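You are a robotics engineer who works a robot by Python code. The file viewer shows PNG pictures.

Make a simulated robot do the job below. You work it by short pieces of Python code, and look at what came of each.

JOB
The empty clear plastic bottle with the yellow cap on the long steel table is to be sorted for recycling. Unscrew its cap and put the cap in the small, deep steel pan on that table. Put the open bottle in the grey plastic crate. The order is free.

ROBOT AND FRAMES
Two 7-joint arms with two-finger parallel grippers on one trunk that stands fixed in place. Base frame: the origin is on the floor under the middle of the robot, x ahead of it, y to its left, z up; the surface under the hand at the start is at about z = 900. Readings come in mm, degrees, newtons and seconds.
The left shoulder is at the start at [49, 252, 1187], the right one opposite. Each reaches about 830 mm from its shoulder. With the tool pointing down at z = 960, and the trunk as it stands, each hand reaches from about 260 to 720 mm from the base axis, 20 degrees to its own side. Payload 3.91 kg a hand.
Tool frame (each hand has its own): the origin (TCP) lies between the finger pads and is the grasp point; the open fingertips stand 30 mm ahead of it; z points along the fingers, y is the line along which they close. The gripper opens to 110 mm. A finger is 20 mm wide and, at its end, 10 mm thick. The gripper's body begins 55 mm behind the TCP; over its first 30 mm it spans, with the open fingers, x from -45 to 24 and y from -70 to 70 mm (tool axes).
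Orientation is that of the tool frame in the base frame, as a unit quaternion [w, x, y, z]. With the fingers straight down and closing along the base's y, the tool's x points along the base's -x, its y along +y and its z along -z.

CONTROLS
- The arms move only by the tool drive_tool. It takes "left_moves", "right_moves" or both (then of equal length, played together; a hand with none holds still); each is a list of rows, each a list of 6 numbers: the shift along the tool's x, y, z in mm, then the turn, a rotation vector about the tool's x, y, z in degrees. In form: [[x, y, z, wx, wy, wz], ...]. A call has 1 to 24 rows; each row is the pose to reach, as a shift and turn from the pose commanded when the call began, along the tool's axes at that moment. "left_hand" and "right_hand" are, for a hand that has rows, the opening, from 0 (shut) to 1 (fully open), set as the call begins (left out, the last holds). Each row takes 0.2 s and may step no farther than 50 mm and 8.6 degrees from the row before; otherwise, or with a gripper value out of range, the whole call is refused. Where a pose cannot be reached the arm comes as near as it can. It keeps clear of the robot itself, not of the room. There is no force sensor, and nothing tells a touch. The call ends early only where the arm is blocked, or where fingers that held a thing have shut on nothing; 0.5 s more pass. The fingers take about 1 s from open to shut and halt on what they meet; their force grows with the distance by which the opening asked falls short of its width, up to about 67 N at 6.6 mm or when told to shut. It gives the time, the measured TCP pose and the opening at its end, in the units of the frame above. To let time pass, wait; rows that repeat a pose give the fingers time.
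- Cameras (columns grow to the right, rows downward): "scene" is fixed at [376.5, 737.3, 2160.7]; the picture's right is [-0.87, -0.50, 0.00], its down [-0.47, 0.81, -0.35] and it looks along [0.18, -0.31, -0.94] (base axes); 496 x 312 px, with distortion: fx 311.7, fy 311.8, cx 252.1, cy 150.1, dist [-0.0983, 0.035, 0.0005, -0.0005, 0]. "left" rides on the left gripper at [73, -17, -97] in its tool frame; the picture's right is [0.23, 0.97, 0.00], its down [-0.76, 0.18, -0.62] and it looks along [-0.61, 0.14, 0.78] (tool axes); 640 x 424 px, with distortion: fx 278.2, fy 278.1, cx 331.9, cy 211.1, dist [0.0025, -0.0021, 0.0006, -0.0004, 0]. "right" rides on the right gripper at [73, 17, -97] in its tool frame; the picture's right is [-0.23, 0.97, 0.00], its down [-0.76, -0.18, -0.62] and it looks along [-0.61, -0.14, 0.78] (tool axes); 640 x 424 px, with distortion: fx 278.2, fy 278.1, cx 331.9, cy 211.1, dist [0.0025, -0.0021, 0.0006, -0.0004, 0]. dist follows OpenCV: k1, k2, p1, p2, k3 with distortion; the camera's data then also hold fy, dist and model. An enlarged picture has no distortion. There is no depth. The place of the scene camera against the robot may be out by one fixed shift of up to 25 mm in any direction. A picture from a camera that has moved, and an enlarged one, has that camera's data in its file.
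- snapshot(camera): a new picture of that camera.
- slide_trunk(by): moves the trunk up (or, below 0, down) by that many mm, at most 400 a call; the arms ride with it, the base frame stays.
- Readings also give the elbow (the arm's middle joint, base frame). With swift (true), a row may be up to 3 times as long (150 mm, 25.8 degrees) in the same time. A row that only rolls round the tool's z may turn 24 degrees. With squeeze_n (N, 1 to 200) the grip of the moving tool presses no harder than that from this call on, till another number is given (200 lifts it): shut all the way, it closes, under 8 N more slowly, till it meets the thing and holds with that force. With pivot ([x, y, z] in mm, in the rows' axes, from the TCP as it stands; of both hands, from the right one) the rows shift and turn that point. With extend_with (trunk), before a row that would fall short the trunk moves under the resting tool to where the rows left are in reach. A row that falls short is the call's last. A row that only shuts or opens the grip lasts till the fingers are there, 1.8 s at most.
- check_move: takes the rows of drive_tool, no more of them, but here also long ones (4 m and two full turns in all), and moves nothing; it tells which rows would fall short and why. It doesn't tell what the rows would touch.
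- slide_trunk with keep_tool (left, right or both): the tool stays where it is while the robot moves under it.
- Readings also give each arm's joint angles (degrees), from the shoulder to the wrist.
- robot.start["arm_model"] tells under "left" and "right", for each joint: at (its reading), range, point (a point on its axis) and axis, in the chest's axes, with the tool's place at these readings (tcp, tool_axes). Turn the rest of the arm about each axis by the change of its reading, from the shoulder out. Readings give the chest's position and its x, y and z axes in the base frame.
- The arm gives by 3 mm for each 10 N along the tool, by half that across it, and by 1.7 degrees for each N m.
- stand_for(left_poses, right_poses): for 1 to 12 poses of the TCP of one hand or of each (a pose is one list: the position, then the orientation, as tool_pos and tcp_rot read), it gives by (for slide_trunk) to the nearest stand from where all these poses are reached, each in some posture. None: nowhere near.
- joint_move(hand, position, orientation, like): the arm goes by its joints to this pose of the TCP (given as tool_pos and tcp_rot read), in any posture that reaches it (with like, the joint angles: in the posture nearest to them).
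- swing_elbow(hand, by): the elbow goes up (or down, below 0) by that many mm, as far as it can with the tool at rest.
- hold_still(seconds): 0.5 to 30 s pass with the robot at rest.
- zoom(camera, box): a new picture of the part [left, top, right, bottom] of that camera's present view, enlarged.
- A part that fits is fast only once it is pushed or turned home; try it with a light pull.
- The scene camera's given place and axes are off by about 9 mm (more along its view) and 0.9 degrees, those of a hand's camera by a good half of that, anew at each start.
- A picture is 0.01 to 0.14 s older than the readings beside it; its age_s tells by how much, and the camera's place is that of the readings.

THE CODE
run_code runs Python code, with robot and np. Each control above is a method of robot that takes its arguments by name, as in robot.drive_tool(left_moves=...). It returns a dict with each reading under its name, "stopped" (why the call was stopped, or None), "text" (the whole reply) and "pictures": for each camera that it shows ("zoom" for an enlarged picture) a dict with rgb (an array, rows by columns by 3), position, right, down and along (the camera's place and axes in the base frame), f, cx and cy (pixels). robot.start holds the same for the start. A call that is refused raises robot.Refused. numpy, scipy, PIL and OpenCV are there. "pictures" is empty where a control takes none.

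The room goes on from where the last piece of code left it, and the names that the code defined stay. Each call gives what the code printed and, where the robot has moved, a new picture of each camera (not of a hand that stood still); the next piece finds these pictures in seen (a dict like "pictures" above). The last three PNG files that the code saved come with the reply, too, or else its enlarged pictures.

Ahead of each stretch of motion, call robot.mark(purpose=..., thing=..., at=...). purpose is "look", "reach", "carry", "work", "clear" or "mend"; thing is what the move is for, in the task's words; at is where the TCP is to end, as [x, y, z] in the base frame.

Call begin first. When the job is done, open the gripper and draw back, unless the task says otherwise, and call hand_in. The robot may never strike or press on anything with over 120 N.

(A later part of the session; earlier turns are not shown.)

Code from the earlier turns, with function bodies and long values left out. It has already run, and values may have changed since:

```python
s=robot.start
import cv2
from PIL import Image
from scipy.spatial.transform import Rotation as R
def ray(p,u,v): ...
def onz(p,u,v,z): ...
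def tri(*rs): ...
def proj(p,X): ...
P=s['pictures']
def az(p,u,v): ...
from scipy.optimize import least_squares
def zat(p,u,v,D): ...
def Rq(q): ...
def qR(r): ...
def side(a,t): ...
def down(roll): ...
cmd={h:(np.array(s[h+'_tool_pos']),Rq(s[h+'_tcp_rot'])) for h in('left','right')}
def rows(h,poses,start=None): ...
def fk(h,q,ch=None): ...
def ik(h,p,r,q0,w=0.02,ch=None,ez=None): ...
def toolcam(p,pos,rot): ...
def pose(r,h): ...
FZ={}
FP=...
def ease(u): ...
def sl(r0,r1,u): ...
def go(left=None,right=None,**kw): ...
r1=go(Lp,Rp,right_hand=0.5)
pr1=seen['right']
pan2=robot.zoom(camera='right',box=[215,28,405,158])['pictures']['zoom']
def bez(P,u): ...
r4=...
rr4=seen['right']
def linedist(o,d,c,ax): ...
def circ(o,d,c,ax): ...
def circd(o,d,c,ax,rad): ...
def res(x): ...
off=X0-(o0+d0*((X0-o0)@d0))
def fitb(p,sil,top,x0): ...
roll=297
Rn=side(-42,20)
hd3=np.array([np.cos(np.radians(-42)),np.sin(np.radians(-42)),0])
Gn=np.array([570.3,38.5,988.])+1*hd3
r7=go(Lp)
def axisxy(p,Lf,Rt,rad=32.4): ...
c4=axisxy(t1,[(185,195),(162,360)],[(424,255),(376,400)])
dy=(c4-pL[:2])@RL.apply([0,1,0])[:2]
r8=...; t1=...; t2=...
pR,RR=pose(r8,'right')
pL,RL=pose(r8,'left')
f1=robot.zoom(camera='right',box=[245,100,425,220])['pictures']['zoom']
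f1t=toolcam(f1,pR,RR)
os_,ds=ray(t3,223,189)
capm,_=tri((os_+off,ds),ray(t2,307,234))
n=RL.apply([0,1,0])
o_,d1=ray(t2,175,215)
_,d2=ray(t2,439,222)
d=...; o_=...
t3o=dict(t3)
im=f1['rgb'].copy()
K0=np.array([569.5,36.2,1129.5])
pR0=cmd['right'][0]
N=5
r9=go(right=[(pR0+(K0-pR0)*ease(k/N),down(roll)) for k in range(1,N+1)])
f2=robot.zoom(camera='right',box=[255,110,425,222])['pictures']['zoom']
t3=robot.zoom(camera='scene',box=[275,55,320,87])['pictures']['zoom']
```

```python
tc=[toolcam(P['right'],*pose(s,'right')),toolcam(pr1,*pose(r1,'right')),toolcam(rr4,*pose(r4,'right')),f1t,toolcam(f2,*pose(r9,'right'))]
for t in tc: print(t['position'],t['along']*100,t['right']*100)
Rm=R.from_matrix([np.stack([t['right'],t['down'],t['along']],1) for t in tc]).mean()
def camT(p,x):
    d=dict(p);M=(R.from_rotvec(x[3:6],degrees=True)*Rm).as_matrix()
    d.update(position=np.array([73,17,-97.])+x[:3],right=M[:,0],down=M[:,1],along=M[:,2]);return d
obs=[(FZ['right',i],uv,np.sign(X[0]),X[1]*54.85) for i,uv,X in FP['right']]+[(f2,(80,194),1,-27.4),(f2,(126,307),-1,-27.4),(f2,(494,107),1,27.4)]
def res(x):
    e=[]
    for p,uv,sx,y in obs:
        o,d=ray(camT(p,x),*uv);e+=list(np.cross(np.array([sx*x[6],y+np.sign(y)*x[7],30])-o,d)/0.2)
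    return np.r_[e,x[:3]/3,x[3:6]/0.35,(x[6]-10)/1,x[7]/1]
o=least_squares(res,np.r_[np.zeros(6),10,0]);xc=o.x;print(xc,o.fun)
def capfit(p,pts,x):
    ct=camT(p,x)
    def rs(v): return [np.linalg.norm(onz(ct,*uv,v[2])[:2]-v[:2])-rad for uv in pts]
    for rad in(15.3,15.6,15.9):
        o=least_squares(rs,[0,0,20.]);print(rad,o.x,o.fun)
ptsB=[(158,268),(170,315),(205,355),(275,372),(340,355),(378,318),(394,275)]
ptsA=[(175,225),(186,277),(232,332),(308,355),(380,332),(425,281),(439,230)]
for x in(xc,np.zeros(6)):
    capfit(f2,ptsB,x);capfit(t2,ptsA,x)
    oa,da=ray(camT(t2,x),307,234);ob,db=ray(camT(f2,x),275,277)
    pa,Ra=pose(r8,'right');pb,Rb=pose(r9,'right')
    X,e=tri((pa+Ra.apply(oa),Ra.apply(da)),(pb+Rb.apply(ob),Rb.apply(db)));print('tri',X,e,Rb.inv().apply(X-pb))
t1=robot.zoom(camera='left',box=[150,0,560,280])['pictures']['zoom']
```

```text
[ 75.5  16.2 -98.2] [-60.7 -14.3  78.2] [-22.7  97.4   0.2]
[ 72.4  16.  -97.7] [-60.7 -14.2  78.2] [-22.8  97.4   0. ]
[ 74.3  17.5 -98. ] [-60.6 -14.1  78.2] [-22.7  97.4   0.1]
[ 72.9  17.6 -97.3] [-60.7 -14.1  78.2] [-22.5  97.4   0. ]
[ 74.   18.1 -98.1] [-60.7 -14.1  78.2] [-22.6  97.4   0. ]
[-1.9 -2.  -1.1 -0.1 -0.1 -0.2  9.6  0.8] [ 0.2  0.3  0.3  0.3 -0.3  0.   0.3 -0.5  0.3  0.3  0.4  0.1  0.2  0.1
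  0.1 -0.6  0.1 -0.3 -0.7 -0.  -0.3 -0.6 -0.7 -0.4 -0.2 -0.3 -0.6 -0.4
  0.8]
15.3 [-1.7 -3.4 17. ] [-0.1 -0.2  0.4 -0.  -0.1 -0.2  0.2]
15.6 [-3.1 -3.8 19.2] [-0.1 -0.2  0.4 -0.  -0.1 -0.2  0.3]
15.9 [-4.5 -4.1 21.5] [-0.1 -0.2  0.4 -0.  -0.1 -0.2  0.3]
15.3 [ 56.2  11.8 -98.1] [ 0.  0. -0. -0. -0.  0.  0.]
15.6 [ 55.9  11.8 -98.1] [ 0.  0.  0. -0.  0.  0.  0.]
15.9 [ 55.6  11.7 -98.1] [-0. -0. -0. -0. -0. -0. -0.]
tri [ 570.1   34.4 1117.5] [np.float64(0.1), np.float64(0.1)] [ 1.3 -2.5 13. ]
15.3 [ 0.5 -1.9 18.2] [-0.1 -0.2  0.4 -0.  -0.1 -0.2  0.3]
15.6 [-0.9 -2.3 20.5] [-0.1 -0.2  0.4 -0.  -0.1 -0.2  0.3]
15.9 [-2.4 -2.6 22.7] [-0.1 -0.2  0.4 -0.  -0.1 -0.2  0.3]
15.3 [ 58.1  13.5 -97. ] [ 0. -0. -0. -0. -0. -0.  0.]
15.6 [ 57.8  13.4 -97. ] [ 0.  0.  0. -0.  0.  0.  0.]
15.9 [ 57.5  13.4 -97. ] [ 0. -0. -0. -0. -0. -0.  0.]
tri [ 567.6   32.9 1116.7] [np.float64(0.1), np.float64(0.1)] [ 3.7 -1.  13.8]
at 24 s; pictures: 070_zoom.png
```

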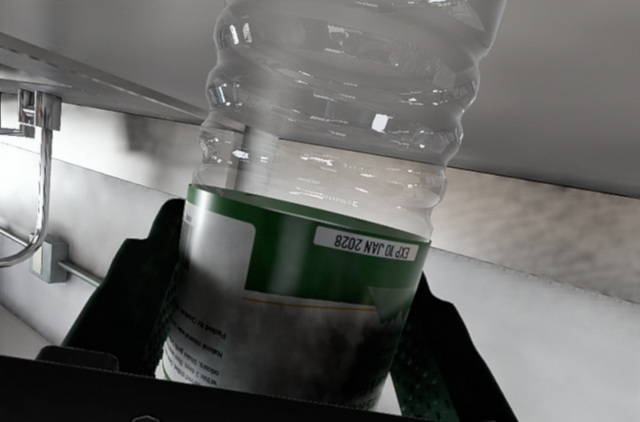

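```python
K=K0+down(roll).apply([-0.7,-3.0,0])
robot.mark(purpose='reach',thing='yellow cap',at=[float(x) for x in K])
r10=go(right=[(K,down(roll))]*4,right_hand=0,squeeze_n=55)
f3=robot.zoom(camera='right',box=[255,110,425,222])['pictures']['zoom']
t3=robot.zoom(camera='scene',box=[275,55,320,87])['pictures']['zoom']
t1=robot.zoom(camera='left',box=[150,0,560,280])['pictures']['zoom']
```

```text
time_s: 24.8
left_tool_pos: [569.5, 36.9, 988.3]
left_tcp_rot: [0.535, 0.293, 0.765, -0.207]
left_width: 61.3
left_joint angles: [98.9, 38.1, -98.6, 108.7, 4.5, -30.9, 79.8]
left_elbow: [320.0, 435.3, 1126.0]
right_tool_pos: [572.0, 34.8, 1131.1]
right_tcp_rot: [-0.001, -0.522, 0.853, 0.002]
right_width: 30.5
right_joint angles: [133.1, -7.0, -108.5, 46.4, -59.6, 90.7, 166.9]
right_elbow: [354.9, -185.3, 1299.4]
right joints allow a turn about the tool's z of: [10.0, -340.0]
trunk travel left (down, up): [-446.0, 69.0]
chest position: [30.0, 0.2, 1194.6]
chest axes: [[0.9325, 0.0, -0.3611], [0.0, 1.0, 0.0], [0.3611, 0.0, 0.9325]]
at 25 s; pictures: scene, right, 072_zoom.png, 073_zoom.png, 074_zoom.png
```

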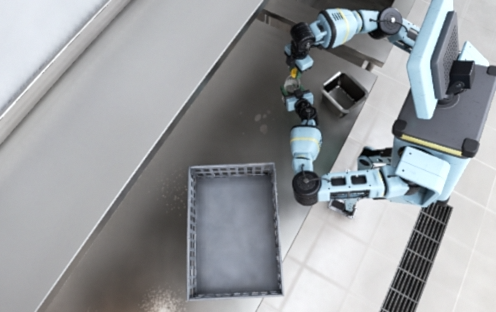

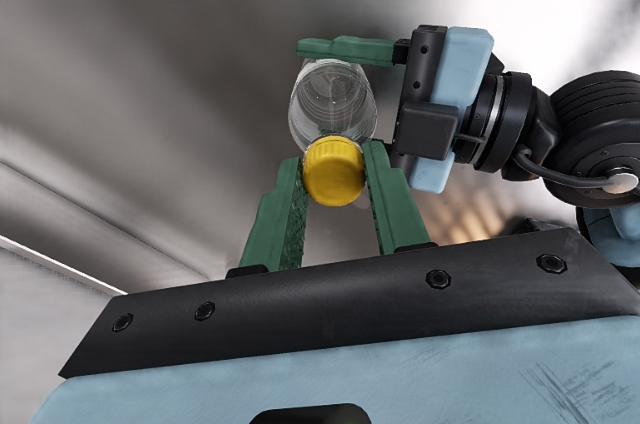

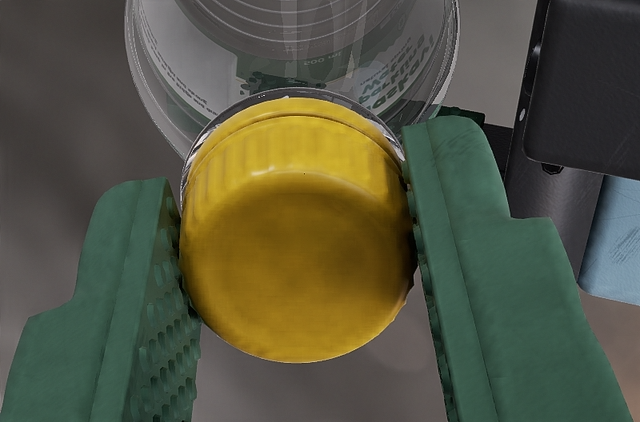

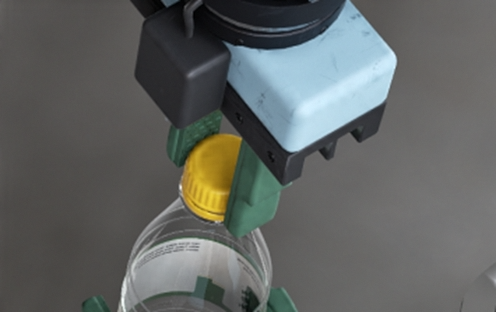

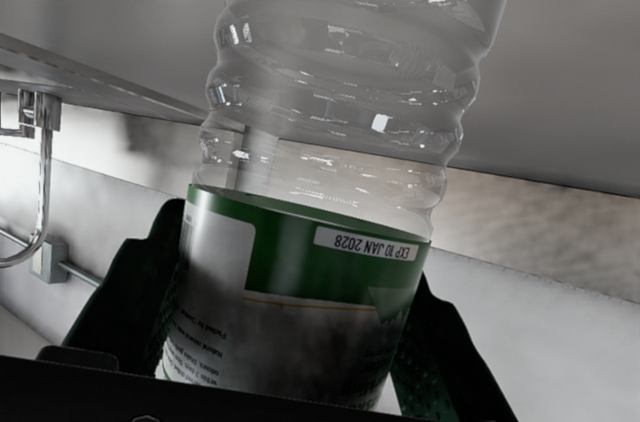

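```python
robot.mark(purpose='work',thing='yellow cap',at=[float(x) for x in K+[0,0,3]])
angs=[0,4,12,24,39,55,71,87,100]
r11=go(right=[(K,down(roll-a)) for a in angs]);roll-=100
f3=robot.zoom(camera='right',box=[255,110,425,222])['pictures']['zoom']
t3=robot.zoom(camera='scene',box=[275,55,320,87])['pictures']['zoom']
t1=robot.zoom(camera='left',box=[150,0,560,280])['pictures']['zoom']
```

```text
time_s: 27.1
left_tool_pos: [569.5, 37.1, 988.2]
left_tcp_rot: [0.536, 0.292, 0.765, -0.206]
left_width: 61.3
left_joint angles: [98.8, 38.1, -98.5, 108.7, 4.4, -30.9, 79.8]
left_elbow: [320.0, 435.3, 1126.0]
right_tool_pos: [571.0, 35.8, 1131.9]
right_tcp_rot: [0.002, 0.989, -0.147, -0.001]
right_width: 30.6
right_joint angles: [129.4, -6.3, -99.4, 46.0, -69.1, 94.8, 68.6]
right_elbow: [362.0, -186.3, 1285.4]
right joints allow a turn about the tool's z of: [110.0, -240.0]
trunk travel left (down, up): [-446.0, 69.0]
chest position: [29.7, 0.1, 1194.7]
chest axes: [[0.9327, 0.0, -0.3608], [0.0, 1.0, 0.0001], [0.3608, 0.0, 0.9327]]
at 27 s; pictures: scene, right, 077_zoom.png, 078_zoom.png, 079_zoom.png
```

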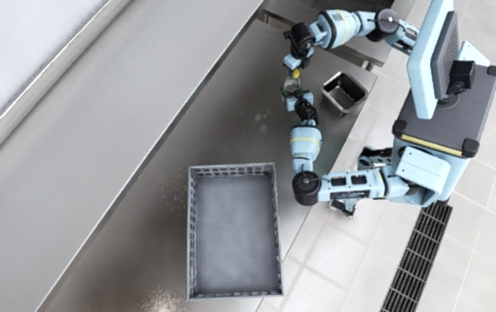

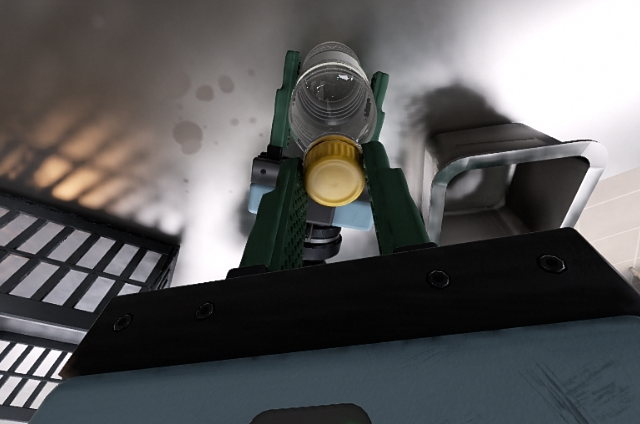

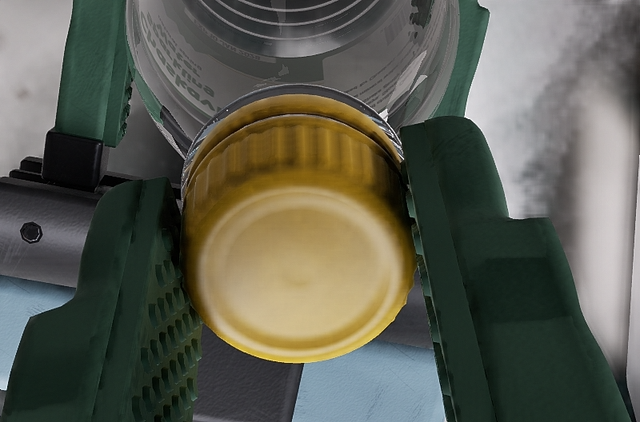

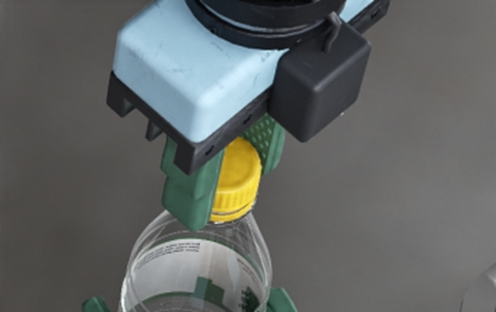

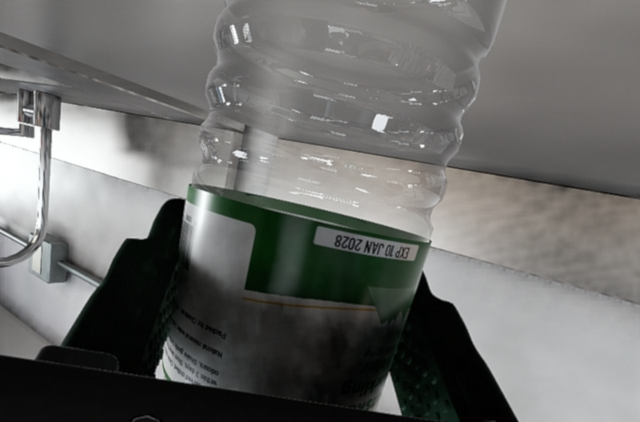

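```python
N=14;A=231
Rp=[(K+[0,0,0.8+2.2*ease(k/N)],down(roll-A*ease(k/N))) for k in range(1,N+1)]
try:
    r12=go(right=Rp)
except robot.Refused as e:
    print(e);r12=go(right=Rp,swift=True)
roll-=A
f3=robot.zoom(camera='right',box=[255,110,425,222])['pictures']['zoom']
t3=robot.zoom(camera='scene',box=[275,55,320,87])['pictures']['zoom']
t1=robot.zoom(camera='left',box=[150,0,560,280])['pictures']['zoom']
```

```text
time_s: 30.3
left_tool_pos: [569.2, 37.1, 988.2]
left_tcp_rot: [0.536, 0.291, 0.765, -0.206]
left_width: 61.3
left_joint angles: [98.7, 38.1, -98.4, 108.8, 4.3, -30.9, 79.8]
left_elbow: [317.4, 436.0, 1122.2]
right_tool_pos: [571.8, 35.1, 1133.5]
right_tcp_rot: [0.001, -0.294, 0.956, 0.0]
right_width: 30.6
right_joint angles: [124.3, -5.9, -86.7, 46.4, -81.9, 100.3, -160.8]
right_elbow: [368.9, -190.1, 1262.2]
right joints allow a turn about the tool's z of: [340.0, -10.0]
trunk travel left (down, up): [-446.0, 69.0]
chest position: [29.8, 0.2, 1194.6]
chest axes: [[0.9326, 0.0, -0.361], [0.0, 1.0, 0.0], [0.361, 0.0, 0.9326]]
at 30 s; pictures: scene, right, 082_zoom.png, 083_zoom.png, 084_zoom.png
```

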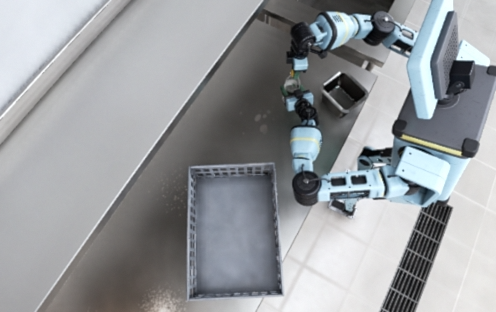

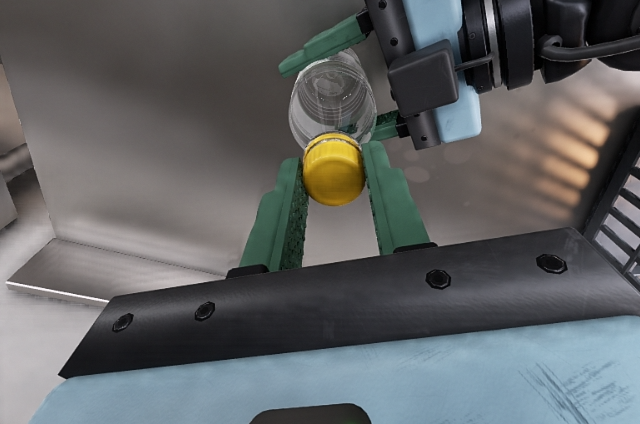

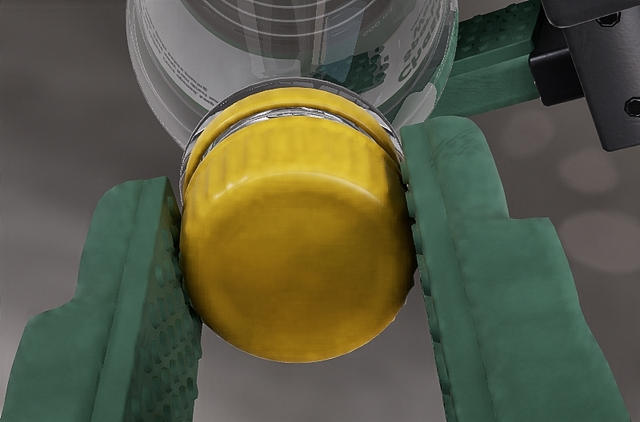

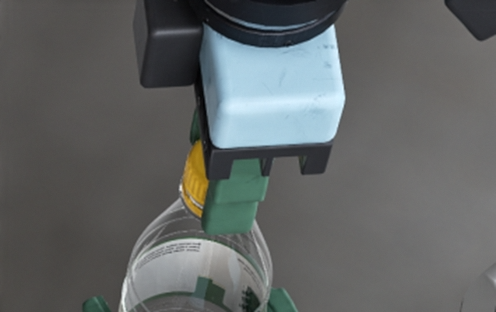

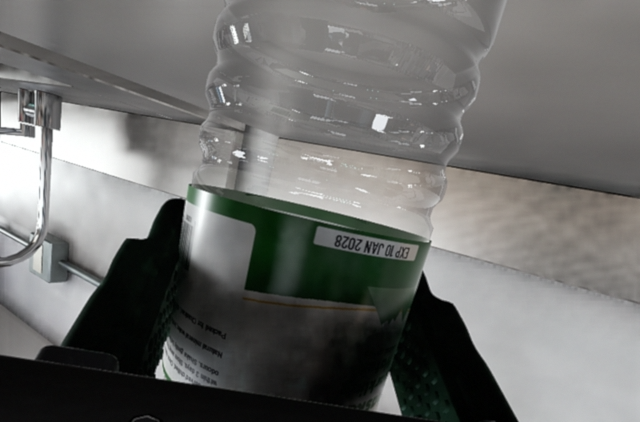

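```python
K1=cmd['right'][0]
robot.mark(purpose='work',thing='yellow cap',at=[float(x) for x in K1+[0,0,4]])
r13=go(right=[(K1+[0,0,2],down(roll)),(K1+[0,0,4],down(roll))])
f4=robot.zoom(camera='right',box=[255,110,425,222])['pictures']['zoom']
t3=robot.zoom(camera='scene',box=[275,55,320,87])['pictures']['zoom']
t1=robot.zoom(camera='left',box=[150,0,560,280])['pictures']['zoom']
```

```text
time_s: 31.1
left_tool_pos: [569.5, 37.1, 988.3]
left_tcp_rot: [0.536, 0.291, 0.765, -0.206]
left_width: 61.3
left_joint angles: [98.8, 38.1, -98.5, 108.8, 4.4, -30.9, 79.8]
left_elbow: [320.7, 432.1, 1127.2]
right_tool_pos: [571.9, 37.6, 1135.6]
right_tcp_rot: [0.002, -0.293, 0.956, -0.002]
right_width: 30.6
right_joint angles: [124.5, -6.2, -86.7, 45.8, -81.9, 100.5, -160.9]
right_elbow: [364.7, -185.6, 1267.3]
right joints allow a turn about the tool's z of: [340.0, -10.0]
trunk travel left (down, up): [-446.0, 69.0]
chest position: [30.0, 0.2, 1194.6]
chest axes: [[0.9325, 0.0, -0.3611], [0.0, 1.0, 0.0], [0.3611, 0.0, 0.9325]]
at 31 s; pictures: scene, 087_zoom.png, 088_zoom.png, 089_zoom.png
```

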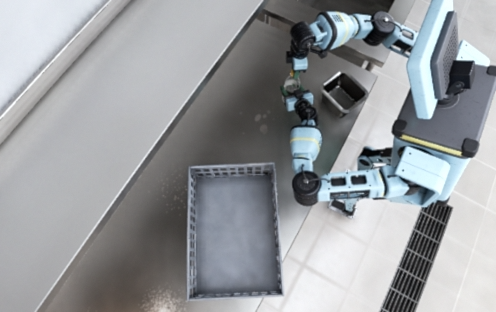

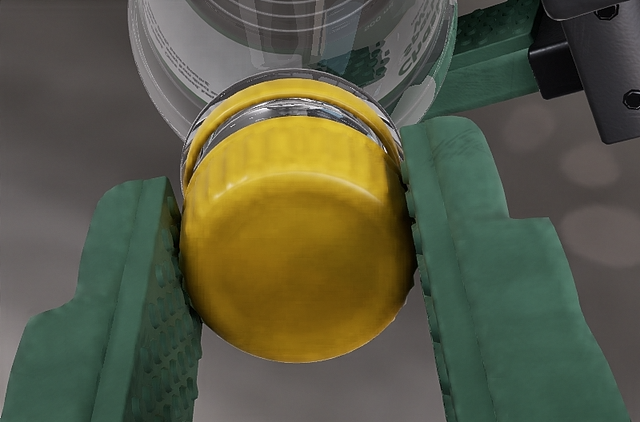

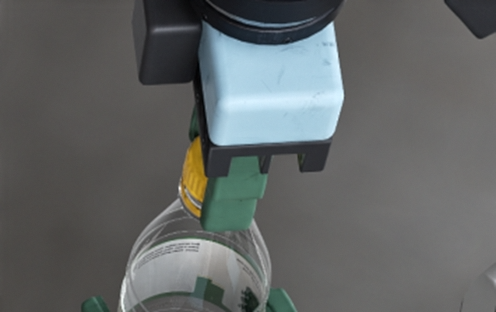

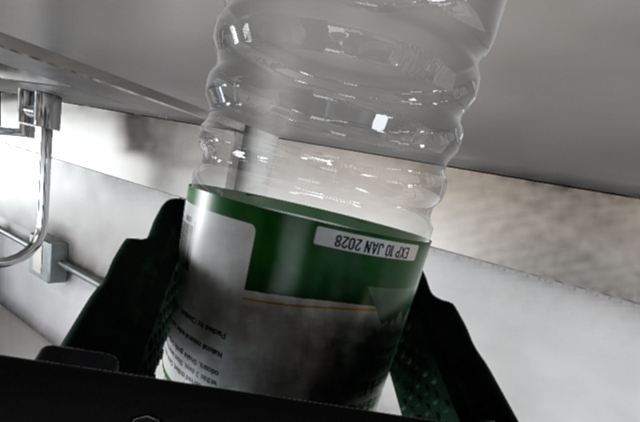

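```python
K2=cmd['right'][0];PAN=np.array([367,-65,1075.]);G3=cmd['left'][0]
Rp=[(K2+[0,0,8],down(roll)),(K2+[0,0,22],down(roll))]
N=10
for k in range(1,N+1):
    u=k/N;u=u+0.35*u*(1-u)*(2*u-0.6)
    Rp.append((bez([K2+[0,0,22],K2+[-5,-3,75],PAN+[10,5,130],PAN],u),down(roll+(22-roll)*ease(k/N))))
Lp=[(G3+[0,0,25*ease(max(0,(k-7)/5))],Rn) for k in range(1,13)]
c=robot.check_move(left_moves=rows('left',Lp),right_moves=rows('right',Rp))['text'];print(c)
print(robot.check_move(right_moves=rows('right',Rp+[([367,-65,943],down(22))]))['text'])
if c.startswith('every'):
    robot.mark(purpose='carry',thing='yellow cap',at=[367.,-65.,945.])
    r14=go(Lp,Rp);roll=22
    t1=robot.zoom(camera='left',box=[150,0,560,280])['pictures']['zoom']
    t3=robot.zoom(camera='scene',box=[270,50,390,125])['pictures']['zoom']
```

```text
every row is in reach
every row is in reach
time_s: 34.1
left_tool_pos: [570.0, 36.9, 1013.1]
left_tcp_rot: [0.536, 0.292, 0.765, -0.206]
left_width: 61.3
left_joint angles: [104.2, 38.4, -100.3, 110.7, 8.5, -31.8, 79.9]
left_elbow: [327.3, 436.3, 1144.6]
right_tool_pos: [368.0, -64.2, 1074.6]
right_tcp_rot: [-0.001, 0.191, 0.982, -0.001]
right_width: 30.6
right_joint angles: [127.2, 26.1, -91.9, 118.6, -75.0, 87.7, -65.8]
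right_elbow: [349.9, -370.9, 1273.7]
left joints allow a turn about the tool's z of: [320.0, -200.0]
right joints allow a turn about the tool's z of: [260.0, -110.0]
trunk travel left (down, up): [-446.0, 69.0]
chest position: [31.4, 0.9, 1193.2]
chest axes: [[0.9308, 0.0, -0.3654], [0.0, 1.0, -0.0001], [0.3654, 0.0001, 0.9308]]
at 34 s; pictures: scene, right, left, 094_zoom.png, 095_zoom.png
```

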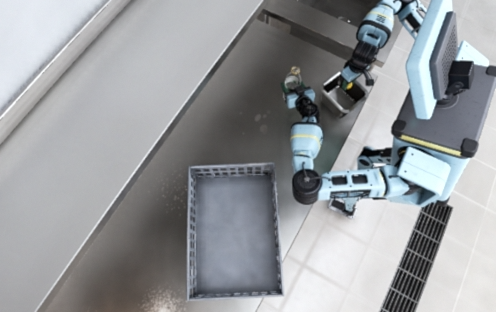

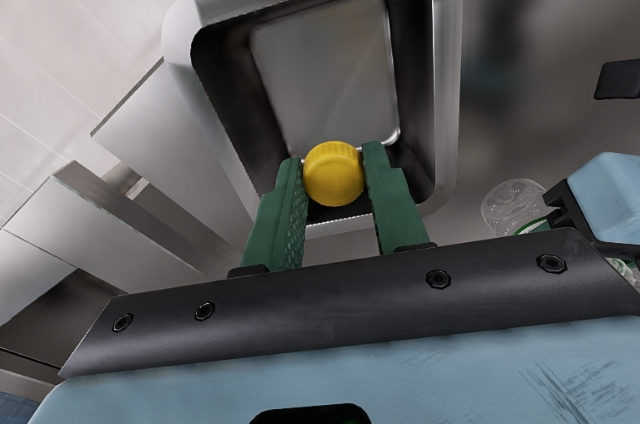

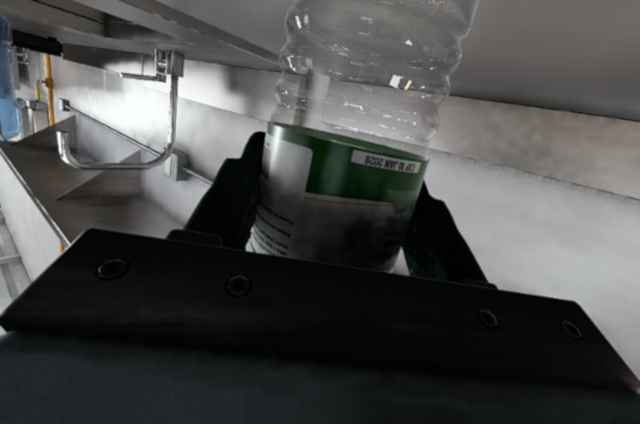

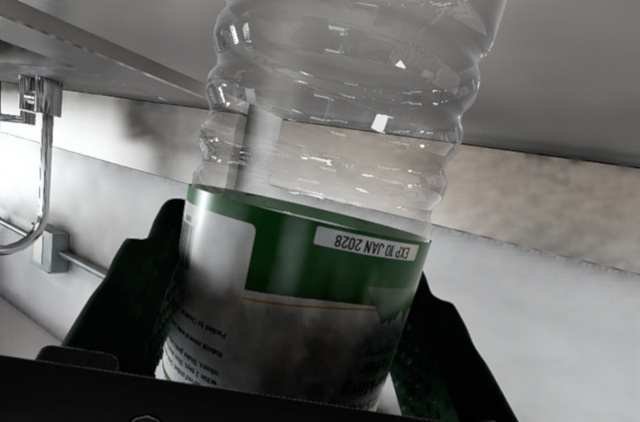

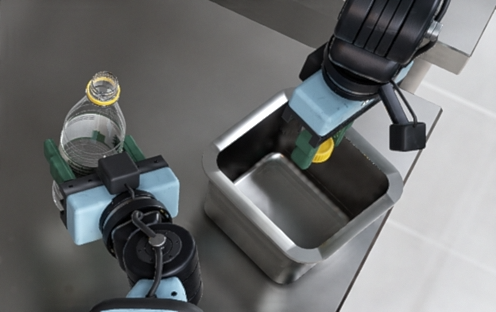

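```python
pp=seen['right']
pR,RR=pose(r14,'right')
def camW(p,x,ps):
    d=camT(p,x);d['position']=ps[0]+ps[1].apply(d['position'])
    for k in('right','down','along'): d[k]=ps[1].apply(d[k])
    return d
pw=camW(pp,xc,(pR,RR));p2w=camW(pan2,xc,pose(r1,'right'))
for z in(995,1000,1005):
    print(z,[RR.inv().apply(onz(pw,*uv,z)-pR)[:2] for uv in[(192,65),(255,188),(432,10),(435,180),(215,24),(330,221)]])
    print('   ',[RR.inv().apply(onz(p2w,*uv,z)-pR)[:2] for uv in[(330,369),(300,75),(158,240),(473,220)]])
for z in(900,905,910):
    print('floor',z,[RR.inv().apply(onz(pw,*uv,z)-pR)[:2] for uv in[(270,105),(394,70)]],[RR.inv().apply(onz(p2w,*uv,z)-pR)[:2] for uv in[(330,287)]])
cr=np.array([[465,382],[218,765],[488,940],[735,556.]]);e1=(cr[3]-cr[0]);e1/=np.linalg.norm(e1);e2=(cr[1]-cr[0]);e2/=np.linalg.norm(e2)
rim=np.vstack([np.c_[np.linspace(cr[i],cr[(i+1)%4],80),np.full(80,z)] for i in range(4) for z in(1050,1020,990,960,930)])
def clr(q):
    p,r_,pts=fk('left',q)
    def sd(a,b): return min(np.linalg.norm(rim-x,axis=1).min() for x in np.linspace(a,b,15))
    return dict(fore=round(sd(pts[3],pts[5])),hand=round(sd(pts[5],p)),cam=round(sd(*[p+r_.apply([80,-17,-105])]*2)),elb=pts[3])
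q0=np.array(r14['left_joint angles'])
for (a_,b_,azc) in[(200,290,90),(210,270,80),(190,320,100),(220,240,70)]:
    Cc=np.r_[cr[0]+a_*e1+b_*e2,995]
    for ez in(1130,1200,1260):
        q,e=ik('left',Cc,side(azc,20),np.array([120,70,-115,80,15,-70,95.]),ez=ez);print(Cc,azc,q,round(e,1),clr(q))
```

```text
995 [array([ 55.6, -70.9]), array([-32.2, -68.8]), array([51.2, 64. ]), array([-55.4,  65.7]), array([ 70.7, -48.6]), array([-77.4, -20.3])]
    [array([ -0.6, -68. ]), array([ 2.2, 65.8]), array([76.1, -0.4]), array([-73.,   4.])]
1000 [array([ 56. , -68.5]), array([-29.3, -66.5]), array([51.8, 62.6]), array([-51.8,  64.3]), array([ 70.7, -46.8]), array([-73.2, -19.3])]
    [array([ -1.1, -65.8]), array([ 1.7, 66.6]), array([74.7,  1.1]), array([-72.6,   5.4])]
1005 [array([ 56.5, -66.1]), array([-26.4, -64.1]), array([52.3, 61.2]), array([-48.3,  62.9]), array([ 70.7, -45. ]), array([-69. , -18.3])]
    [array([ -1.5, -63.5]), array([ 1.2, 67.3]), array([73.4,  2.6]), array([-72.2,   6.8])]
floor 900 [array([ -0.8, -62.1]), array([ 3.5, 56.9])] [array([  3.9, -58.8])]
floor 905 [array([  0.5, -60.7]), array([ 4.8, 56.1])] [array([  3.5, -57.1])]
floor 910 [array([  1.8, -59.3]), array([ 6. , 55.3])] [array([  3.1, -55.3])]
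[475.9 734.1 995. ] 90 [ 84.4  70.5 -75.9  76.7  14.8 -90.9 104.2] 0.0 {'fore': 38, 'hand': 104, 'cam': 146, 'elb': array([ 176. ,  555.8, 1132.1])}
[475.9 734.1 995. ] 90 [ 123.    67.1 -131.1   76.7   32.5  -84.7  118.1] 0.0 {'fore': 62, 'hand': 104, 'cam': 146, 'elb': array([ 200.6,  549.4, 1199.2])}
[475.9 734.1 995. ] 90 [ 131.9   62.7 -147.    76.7   39.3  -81.1  123.2] 0.2 {'fore': 68, 'hand': 104, 'cam': 146, 'elb': array([ 214.6,  539.9, 1223.4])}
[495.2 722.7 995. ] 80 [ 81.7  72.5 -73.5  81.2  12.4 -84.  101.6] 0.0 {'fore': 36, 'hand': 89, 'cam': 137, 'elb': array([ 164.6,  560.3, 1132.4])}
[495.2 722.7 995. ] 80 [ 123.9   69.3 -131.    81.2   26.7  -79.   115.9] 0.0 {'fore': 55, 'hand': 89, 'cam': 137, 'elb': array([ 189. ,  555. , 1199.2])}
[495.2 722.7 995. ] 80 [ 133.6   65.  -147.    81.2   32.3  -76.   121.3] 0.2 {'fore': 61, 'hand': 89, 'cam': 137, 'elb': array([ 202.7,  546.4, 1223.8])}
[451.3 753.8 995. ] 100 [ 85.9  69.3 -77.   70.6  17.2 -95.4 106.1] 0.0 {'fore': 42, 'hand': 121, 'cam': 157, 'elb': array([ 183.3,  552.6, 1132. ])}
[451.3 753.8 995. ] 100 [ 122.5   65.4 -132.7   70.6   38.6  -88.1  119.8] 0.0 {'fore': 68, 'hand': 121, 'cam': 157, 'elb': array([ 208.8,  545.1, 1199. ])}
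[451.3 753.8 995. ] 100 [ 130.    61.5 -147.    70.6   45.8  -84.4  123.9] 0.2 {'fore': 76, 'hand': 121, 'cam': 157, 'elb': array([ 221.4,  536.3, 1219.7])}
[519.9 702.9 995. ] 70 [ 80.5  73.2 -72.6  84.5  10.4 -77.2  99.3] 0.0 {'fore': 32, 'hand': 78, 'cam': 130, 'elb': array([ 160.1,  562. , 1132.5])}
[519.9 702.9 995. ] 70 [ 124.3   70.2 -130.7   84.5   22.   -73.   114. ] 0.0 {'fore': 50, 'hand': 78, 'cam': 130, 'elb': array([ 184.3,  557.1, 1199.2])}
[519.9 702.9 995. ] 70 [ 134.5   65.8 -147.    84.5   26.5  -70.5  119.9] 0.2 {'fore': 56, 'hand': 79, 'cam': 130, 'elb': array([ 198.1,  548.6, 1224.6])}
at 34 s; pictures: none, as the robot has not moved
```

```python
def clr2(q,ch=None):
    p,r_,pts=fk('left',q,ch);w,e=pts[5],pts[3];L=np.linalg.norm(e-w)
    ss=np.linspace(0,L,25);rad=np.interp(ss,[0,45,80,120,200,260,L],[56,50,70,66,44,44,68])
    fore=min(np.linalg.norm(rim-(w+(e-w)*t/L),axis=1).min()-r for t,r in zip(ss,rad))
    hp=[[x,y,z] for x in(-25,24) for y in(-70,70) for z in(-100,-55,30)]+[[100,y,z] for y in(-42,8) for z in(-125,-85)]
    hand=min(np.linalg.norm(rim-(p+r_.apply(x)),axis=1).min() for x in hp)
    return round(fore),round(hand)
for a_ in(200,220):
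  for b_ in(260,310,350):
    for azc in(95,110,120):
        Cc=np.r_[cr[0]+a_*e1+b_*e2,995];out=[]
        for ez in(1150,1200):
            q,e=ik('left',Cc,side(azc,20),np.array([120,70,-115,80,25,-80,105.]),ez=ez);out.append((round(e),round(q[3]),round(q[5]),clr2(q)))
        print(a_,b_,azc,Cc[:2],out)
```

```text
200 260 95 [492.2 708.8] [(0, 72, -96, (-15, 44)), (0, 72, -90, (1, 44))]
200 260 110 [492.2 708.8] [(0, 55, -101, (5, 47)), (0, 55, -92, (23, 47))]
200 260 120 [492.2 708.8] [(0, 37, -101, (17, 51)), (0, 38, -92, (26, 51))]
200 310 95 [465.1 750.9] [(0, 72, -91, (-18, 44)), (0, 72, -85, (-1, 44))]
200 310 110 [465.1 750.9] [(0, 55, -97, (2, 47)), (0, 55, -89, (21, 47))]
200 310 120 [465.1 750.9] [(0, 38, -97, (15, 51)), (0, 38, -88, (30, 51))]
200 350 95 [443.4 784.5] [(0, 71, -86, (-19, 43)), (0, 71, -81, (-3, 43))]
200 350 110 [443.4 784.5] [(0, 54, -93, (0, 47)), (0, 54, -84, (19, 47))]
200 350 120 [443.4 784.5] [(0, 36, -93, (14, 51)), (0, 37, -85, (28, 51))]
220 260 95 [509.  719.7] [(0, 65, -92, (-7, 25)), (0, 65, -85, (11, 25))]
220 260 110 [509.  719.7] [(0, 45, -96, (13, 28)), (0, 45, -86, (31, 28))]
220 260 120 [509.  719.7] [(2, 15, -89, (12, 33)), (4, 20, -88, (19, 34))]
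220 310 95 [481.9 761.7] [(0, 65, -87, (-9, 26)), (0, 65, -81, (8, 26))]
220 310 110 [481.9 761.7] [(0, 45, -92, (11, 28)), (0, 45, -82, (29, 28))]
220 310 120 [481.9 761.7] [(2, 16, -85, (13, 32)), (3, 21, -84, (20, 33))]
220 350 95 [460.2 795.3] [(0, 63, -82, (-11, 26)), (0, 63, -77, (6, 26))]
220 350 110 [460.2 795.3] [(0, 43, -87, (9, 28)), (0, 43, -79, (27, 28))]
220 350 120 [460.2 795.3] [(3, 14, -82, (10, 34)), (4, 19, -80, (17, 34))]
at 34 s; pictures: none, as the robot has not moved
```

```python
CB=cr[0]+206*e1+285*e2;AZ=112;print(CB)
L0=cmd['left'][0];Cup=np.r_[CB,1165]
N=23;Lp=[]
for k in range(1,N+1):
    u=ease(k/N)
    Lp.append((bez([L0,L0+[0,20,230],[CB[0]+190,CB[1]-200,1250],Cup],u),side(-42+(AZ+42)*u,20)))
PD=np.array([366.5,-65.5,943.])
Rp=[(PAN+(PD-PAN)*ease(min(1,k/10)),down(22)) for k in range(1,N+1)]
q=q0.copy()
for p,r_ in Lp+[(np.r_[CB,z],side(AZ,20)) for z in(1120,1080,1040,995)]:
    q,e=ik('left',p,r_,q);print(p,q,round(e,1),fk('left',q)[2][3],clr2(q),round(np.linalg.norm(rim-(p-[0,0,88]),axis=1).min()))
print(robot.check_move(left_moves=rows('left',Lp+[(np.r_[CB,993],side(AZ,20))]),right_moves=rows('right',Rp+Rp[-1:]))['text'])
```

```text
[483.7 733.1]
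[ 570.4   39.2 1029.5] [105.5  38.2 -99.7 112.7  10.  -37.4  80.8] 0.0 [ 327.2  434.3 1154.7] (69, 235) 359
[ 571.1   44.1 1048.4] [107.4  37.9 -98.7 114.8  12.2 -44.   81.8] 0.0 [ 329.1  432.7 1164.2] (75, 231) 354
[ 572.4   52.5 1068.9] [109.4  37.6 -97.6 116.8  14.7 -51.2  83. ] 0.0 [ 330.8  431.2 1174.9] (84, 227) 347
[ 574.4   65.2 1090.1] [111.6  37.4 -96.4 118.3  17.4 -58.6  84.2] 0.0 [ 331.7  430.2 1186.4] (93, 223) 335
[ 577.2   82.8 1111.3] [113.9  37.5 -95.2 119.2  20.2 -65.8  85.4] 0.0 [ 331.4  430.5 1198.3] (103, 219) 320
[ 580.6  105.7 1131.6] [116.2  37.9 -94.  119.6  23.  -72.7  86.6] 0.0 [ 329.5  432.5 1209.8] (114, 214) 300
[ 584.5  134.  1150.6] [118.2  38.7 -92.9 119.4  25.5 -79.2  87.5] 0.0 [ 325.7  436.6 1220.2] (123, 209) 276
[ 588.5  167.5 1167.5] [120.1  40.1 -92.1 118.6  27.7 -85.   88.2] 0.0 [ 320.2  443.  1229. ] (132, 198) 249
[ 592.3  205.9 1182.2] [121.7  41.8 -91.6 117.2  29.4 -90.1  88.7] 0.0 [ 313.   451.3 1235.7] (138, 185) 221
[ 595.5  248.3 1194.2] [123.   43.9 -91.4 115.1  30.4 -94.4  88.9] 0.0 [ 304.5  461.  1240.3] (143, 162) 192
[ 597.7  293.9 1203.5] [124.1  46.2 -91.6 112.4  30.8 -98.1  89. ] 0.0 [ 295.1  471.2 1242.9] (147, 143) 160
[ 598.3  341.6 1210. ] [ 124.8   48.6  -92.   109.1   30.6 -101.1   88.9] 0.0 [ 285.5  481.4 1243.7] (149, 132) 128
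[ 597.2  390.3 1213.8] [ 125.3   50.8  -92.6  105.2   30.  -103.4   88.8] 0.0 [ 276.2  490.7 1243.1] (149, 131) 100
[ 593.8  439.  1214.9] [ 125.5   52.8  -93.4  100.7   29.  -105.1   88.8] 0.0 [ 267.9  498.7 1241.5] (149, 116) 80
[ 588.1  486.3 1213.8] [ 125.5   54.5  -94.2   95.6   27.9 -106.4   88.9] 0.0 [ 260.9  505.2 1239.3] (148, 104) 79
[ 579.9  531.4 1210.6] [ 125.3   55.8  -95.    90.2   26.8 -107.2   89.2] 0.0 [ 255.4  510.1 1236.6] (145, 96) 96
[ 569.4  573.3 1205.7] [ 124.8   56.8  -95.7   84.5   25.9 -107.8   89.7] 0.0 [ 251.5  513.7 1233.6] (140, 91) 124
[ 556.9  611.3 1199.6] [ 124.2   57.5  -96.4   78.8   25.1 -108.1   90.3] 0.0 [ 249.   516.2 1230.5] (136, 89) 135
[ 542.7  645.  1192.7] [ 123.5   57.9  -96.9   73.2   24.6 -108.3   91.1] 0.0 [ 247.5  517.8 1227.3] (133, 95) 126
[ 527.5  674.  1185.3] [ 122.7   58.2  -97.3   68.    24.3 -108.4   91.9] 0.0 [ 246.8  518.8 1224. ] (129, 101) 120
[ 512.   698.3 1178. ] [ 121.9   58.4  -97.6   63.2   24.1 -108.4   92.8] 0.0 [ 246.5  519.4 1220.8] (125, 102) 118
[ 497.1  717.9 1171.1] [ 121.    58.5  -97.8   59.    24.2 -108.4   93.5] 0.0 [ 246.3  519.9 1217.7] (122, 97) 117
[ 483.7  733.1 1165. ] [ 120.3   58.7  -98.    55.7   24.3 -108.5   94.3] 0.0 [ 246.   520.4 1215. ] (118, 93) 119
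[ 483.7  733.1 1120. ] [ 115.2   59.1  -98.    56.3   26.1 -106.9   99.4] 0.0 [ 245.7  521.9 1197.3] (87, 57) 116
[ 483.7  733.1 1080. ] [ 110.6   58.6  -98.    55.6   27.6 -104.8  103.6] 0.0 [ 247.9  520.3 1181.5] (60, 43) 116
[ 483.7  733.1 1040. ] [ 106.    57.4  -98.1   53.6   28.9 -102.3  107.5] 0.0 [ 252.3  516.1 1165. ] (34, 40) 116
[483.7 733.1 995. ] [100.7  55.  -98.   49.6  30.3 -98.7 111.3] 0.0 [ 260.   507.3 1144.5] (6, 42) 118
every row is in reach
at 34 s; pictures: scene
```

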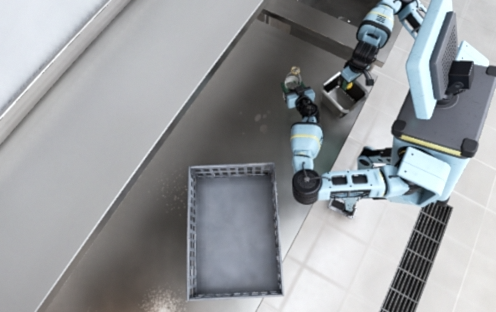

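```python
robot.mark(purpose='carry',thing='open bottle',at=[float(x) for x in Cup])
r15=go(Lp,Rp)
t3=robot.zoom(camera='scene',box=[305,60,385,125])['pictures']['zoom']
t4=robot.zoom(camera='scene',box=[170,140,400,305])['pictures']['zoom']
```

```text
time_s: 39.2
left_tool_pos: [483.4, 731.8, 1164.1]
left_tcp_rot: [-0.319, 0.68, -0.458, -0.475]
left_width: 61.3
left_joint angles: [119.1, 58.8, -96.0, 55.8, 23.3, -108.8, 93.8]
left_elbow: [244.5, 522.9, 1213.0]
right_tool_pos: [365.7, -63.9, 943.4]
right_tcp_rot: [-0.001, 0.191, 0.982, -0.001]
right_width: 30.6
right_joint angles: [114.2, 25.0, -103.3, 120.1, -93.5, 78.3, -62.8]
right_elbow: [363.8, -365.5, 1200.2]
left joints allow a turn about the tool's z of: [280.0, -80.0]
right joints allow a turn about the tool's z of: [230.0, -110.0]
trunk travel left (down, up): [-446.0, 69.0]
chest position: [30.6, 0.9, 1195.0]
chest axes: [[0.9322, 0.0, -0.362], [0.0, 1.0, 0.0], [0.362, 0.0, 0.9322]]
at 39 s; pictures: scene, right, left, 100_zoom.png, 101_zoom.png
```

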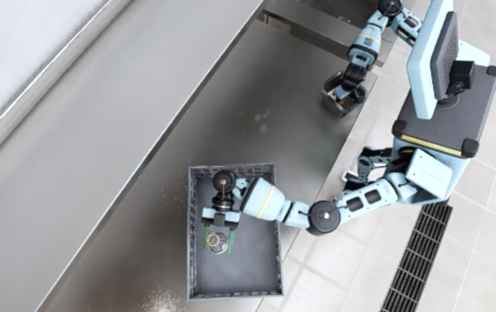

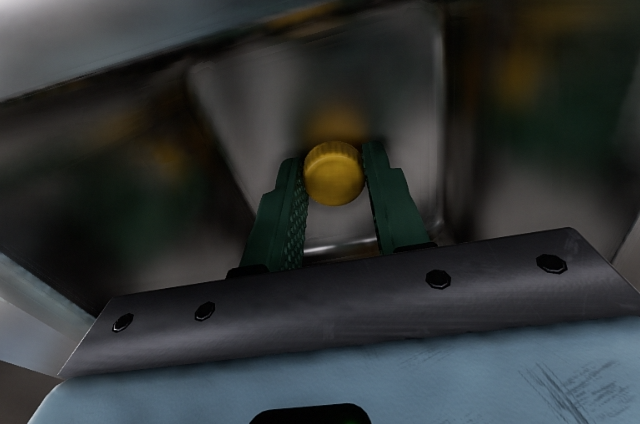

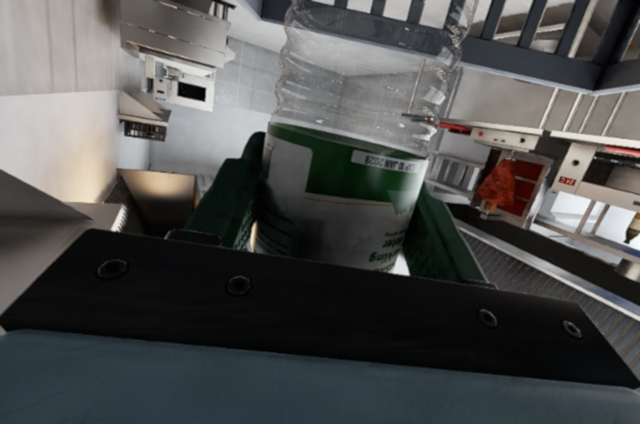

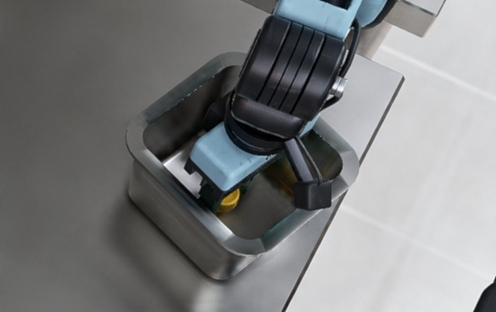

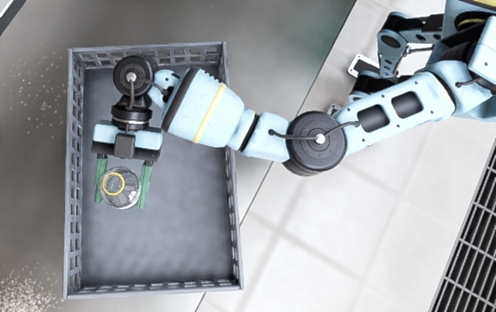

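```python
RU=np.array([366.5,-65.5,1130.])
robot.mark(purpose='clear',thing='yellow cap',at=[float(x) for x in RU])
r16=go(right=[(PD,down(22))],right_hand=0.45)
robot.mark(purpose='carry',thing='open bottle',at=[float(CB[0]),float(CB[1]),994.])
r17=robot.swing_elbow(hand='left',by=55);print(r17['text'])
q=np.array(r17['left_joint angles'])
for z in(1100,1030,995):
    q,e=ik('left',np.r_[CB,z],side(AZ,20),q);print(z,q,fk('left',q)[2][3],clr2(q))
if not r17['stopped'] and np.linalg.norm(np.array(r17['left_tool_pos'])-Cup)<5:
    N=8
    r18=go([(Cup+[0,0,-135*ease(k/N)],side(AZ,20)) for k in range(1,N+1)],[(PD+(RU-PD)*ease(k/N),down(22)) for k in range(1,N+1)])
    t3=robot.zoom(camera='scene',box=[305,60,385,125])['pictures']['zoom']
    t4=robot.zoom(camera='scene',box=[170,150,300,310])['pictures']['zoom']
    t5=robot.zoom(camera='left',box=[420,0,640,150])['pictures']['zoom']
```

```text
time_s: 39.7
left_tool_pos: [483.5, 731.6, 1164.3]
left_tcp_rot: [-0.319, 0.68, -0.459, -0.475]
left_width: 61.3
left_joint angles: [119.1, 58.8, -96.0, 55.9, 23.3, -108.8, 93.8]
left_elbow: [244.5, 522.9, 1213.0]
right_tool_pos: [365.8, -64.0, 943.3]
right_tcp_rot: [-0.001, 0.191, 0.982, -0.001]
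right_width: 49.3
right_joint angles: [114.2, 25.0, -103.3, 120.1, -93.5, 78.3, -62.8]
right_elbow: [363.8, -365.5, 1200.2]
right joints allow a turn about the tool's z of: [230.0, -110.0]
trunk travel left (down, up): [-446.0, 69.0]
chest position: [30.5, 0.9, 1195.0]
chest axes: [[0.9322, 0.0, -0.3619], [0.0, 1.0, 0.0], [0.3619, 0.0, 0.9322]]
time_s: 41.3
left_tool_pos: [483.0, 731.6, 1163.1]
left_tcp_rot: [-0.319, 0.68, -0.459, -0.475]
left_width: 61.3
left_joint angles: [137.2, 53.5, -134.5, 55.5, 48.7, -101.4, 104.3]
left_elbow: [248.2, 505.8, 1268.4]
right_tool_pos: [365.8, -63.9, 943.0]
right_tcp_rot: [-0.001, 0.191, 0.982, -0.001]
right_width: 49.3
right_joint angles: [113.8, 25.0, -103.5, 119.9, -93.7, 78.0, -62.9]
right_elbow: [362.9, -364.9, 1198.4]
trunk travel left (down, up): [-446.0, 69.0]
chest position: [29.5, -0.2, 1196.0]
chest axes: [[0.9337, 0.0, -0.358], [0.0, 1.0, -0.0001], [0.358, 0.0001, 0.9337]]
1100 [ 130.6   54.1 -134.3   56.1   49.9  -98.7  110.9] [ 256.7  508.8 1238.4] (91, 46)
1030 [ 121.    52.4 -133.4   52.9   52.1  -94.2  117. ] [ 269.8  502.2 1205. ] (45, 41)
995 [ 115.7   50.7 -132.8   49.6   53.5  -91.5  119.3] [ 278.   495.3 1185.2] (23, 42)
time_s: 43.4
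left_tool_pos: [482.5, 732.6, 1030.4]
left_tcp_rot: [-0.319, 0.68, -0.459, -0.475]
left_width: 61.3
left_joint angles: [117.5, 54.8, -123.6, 53.6, 45.4, -97.1, 114.7]
left_elbow: [264.6, 508.1, 1192.8]
right_tool_pos: [366.0, -64.4, 1131.2]
right_tcp_rot: [-0.001, 0.191, 0.982, -0.001]
right_width: 49.3
right_joint angles: [132.0, 26.0, -87.4, 115.8, -68.1, 92.3, -67.3]
right_elbow: [341.0, -372.3, 1297.6]
left joints allow a turn about the tool's z of: [290.0, -60.0]
right joints allow a turn about the tool's z of: [260.0, -110.0]
trunk travel left (down, up): [-446.0, 69.0]
chest position: [31.5, -0.5, 1194.1]
chest axes: [[0.9313, 0.0, -0.3642], [0.0, 1.0, 0.0], [0.3642, 0.0, 0.9313]]
at 43 s; pictures: scene, right, left, 106_zoom.png, 107_zoom.png, 108_zoom.png
```

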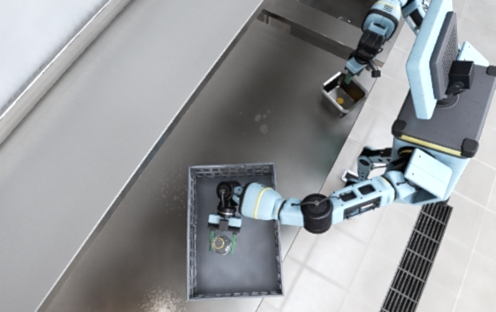

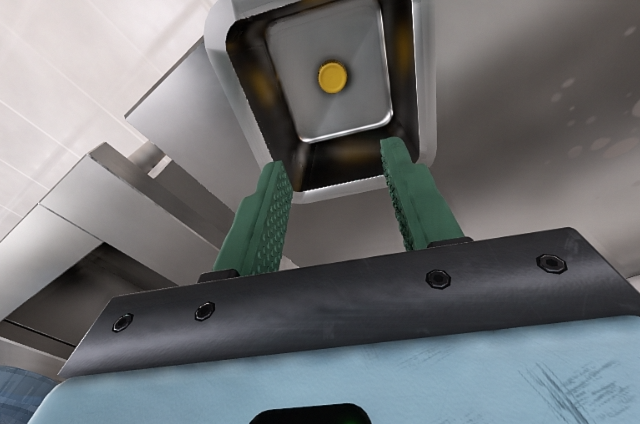

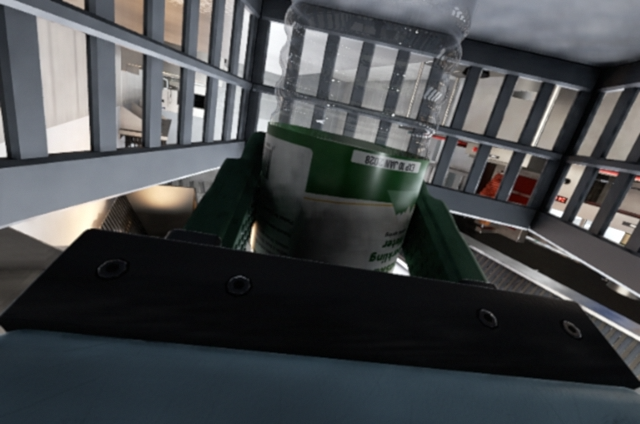

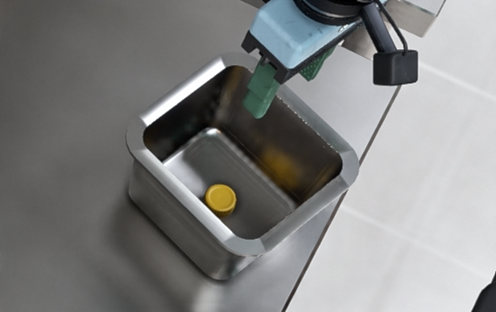

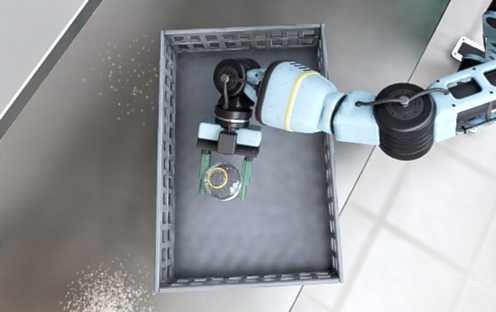

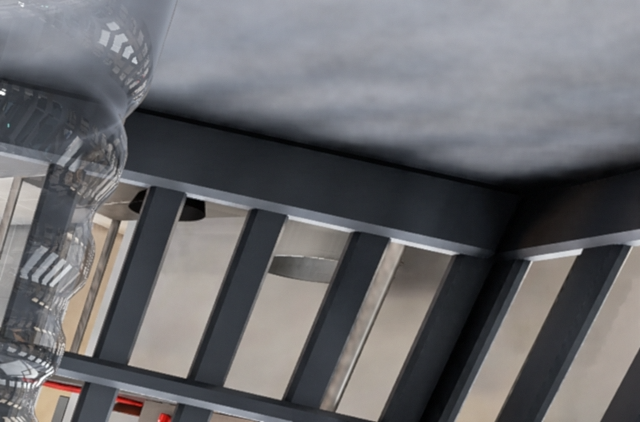

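```python
pl=seen['left'];pl15=r15['pictures'].get('left')
def onwall(p,u,v,b_):
    o,d=ray(p,u,v);t=(b_-(o[:2]-cr[0])@e2)/(d[:2]@e2);return o+d*t
for b_ in(440,447,454):
    print(b_,'floor',[onwall(t5,*uv,b_)[2].round(1) for uv in[(160,116),(350,158),(515,194)]],'rim',[onwall(pl,*uv,b_)[2].round(1) for uv in[(470,215),(527,229)]], 'rim before',[onwall(pl15,*uv,b_)[2].round(1) for uv in[(500,71),(595,91)]] if pl15 else None)
q=np.array(r18['left_joint angles']);print(clr2(q))
for ez in(1160,1170):
    q2,e=ik('left',np.r_[CB,993],side(AZ,20),q,ez=ez);print(fk('left',q2)[2][3],clr2(q2))
    q2,e=ik('left',np.r_[CB+8*e1,993],side(AZ+2,20),q,ez=ez);print(q2,fk('left',q2)[2][3],clr2(q2))
```

```text
440 floor [np.float64(908.2), np.float64(908.6), np.float64(908.8)] rim [np.float64(1051.8), np.float64(1052.2)] rim before None
447 floor [np.float64(905.9), np.float64(906.4), np.float64(906.6)] rim [np.float64(1053.2), np.float64(1053.7)] rim before None
454 floor [np.float64(903.7), np.float64(904.1), np.float64(904.4)] rim [np.float64(1054.7), np.float64(1055.2)] rim before None
(42, 41)
[ 266.6  504.  1160.6] (13, 42)
[ 108.1   49.2 -118.9   41.    46.3  -93.   114.4] [ 285.5  486.4 1160.2] (19, 35)
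[ 270.9  501.1 1170.2] (17, 42)
[ 111.3   47.7 -128.6   41.    53.5  -90.9  116.2] [ 290.5  482.2 1169.5] (23, 35)
at 43 s; pictures: none, as the robot has not moved
```

```python
C0=cmd['left'][0];CD=np.r_[CB+7*e1,993.5]
robot.mark(purpose='carry',thing='open bottle',at=[float(x) for x in CD])
Lp=[(np.r_[(C0+(CD-C0)*u)[:2],(C0+(CD-C0)*v)[2]],side(AZ+2*u,20)) for u,v in[(.35,.25),(.75,.55),(1,.8),(1,.93),(1,1)]]
r19=go(Lp)
t1=robot.zoom(camera='left',box=[150,0,560,280])['pictures']['zoom']
t4=robot.zoom(camera='scene',box=[170,150,300,310])['pictures']['zoom']
```

```text
time_s: 44.7
left_tool_pos: [488.4, 735.3, 994.6]
left_tcp_rot: [-0.312, 0.687, -0.448, -0.479]
left_width: 61.3
left_joint angles: [109.8, 49.7, -121.4, 42.8, 47.8, -93.2, 115.1]
left_elbow: [282.0, 489.5, 1164.1]
right_tool_pos: [365.9, -64.6, 1130.8]
right_tcp_rot: [-0.001, 0.191, 0.982, 0.0]
right_width: 49.3
right_joint angles: [131.9, 26.0, -87.5, 115.8, -68.2, 92.2, -67.3]
right_elbow: [341.0, -372.3, 1297.6]
left joints allow a turn about the tool's z of: [290.0, -60.0]
trunk travel left (down, up): [-446.0, 69.0]
chest position: [31.3, -0.8, 1194.2]
chest axes: [[0.9314, 0.0, -0.3639], [0.0, 1.0, 0.0002], [0.3639, -0.0002, 0.9314]]
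at 45 s; pictures: scene, left, 111_zoom.png, 112_zoom.png
```

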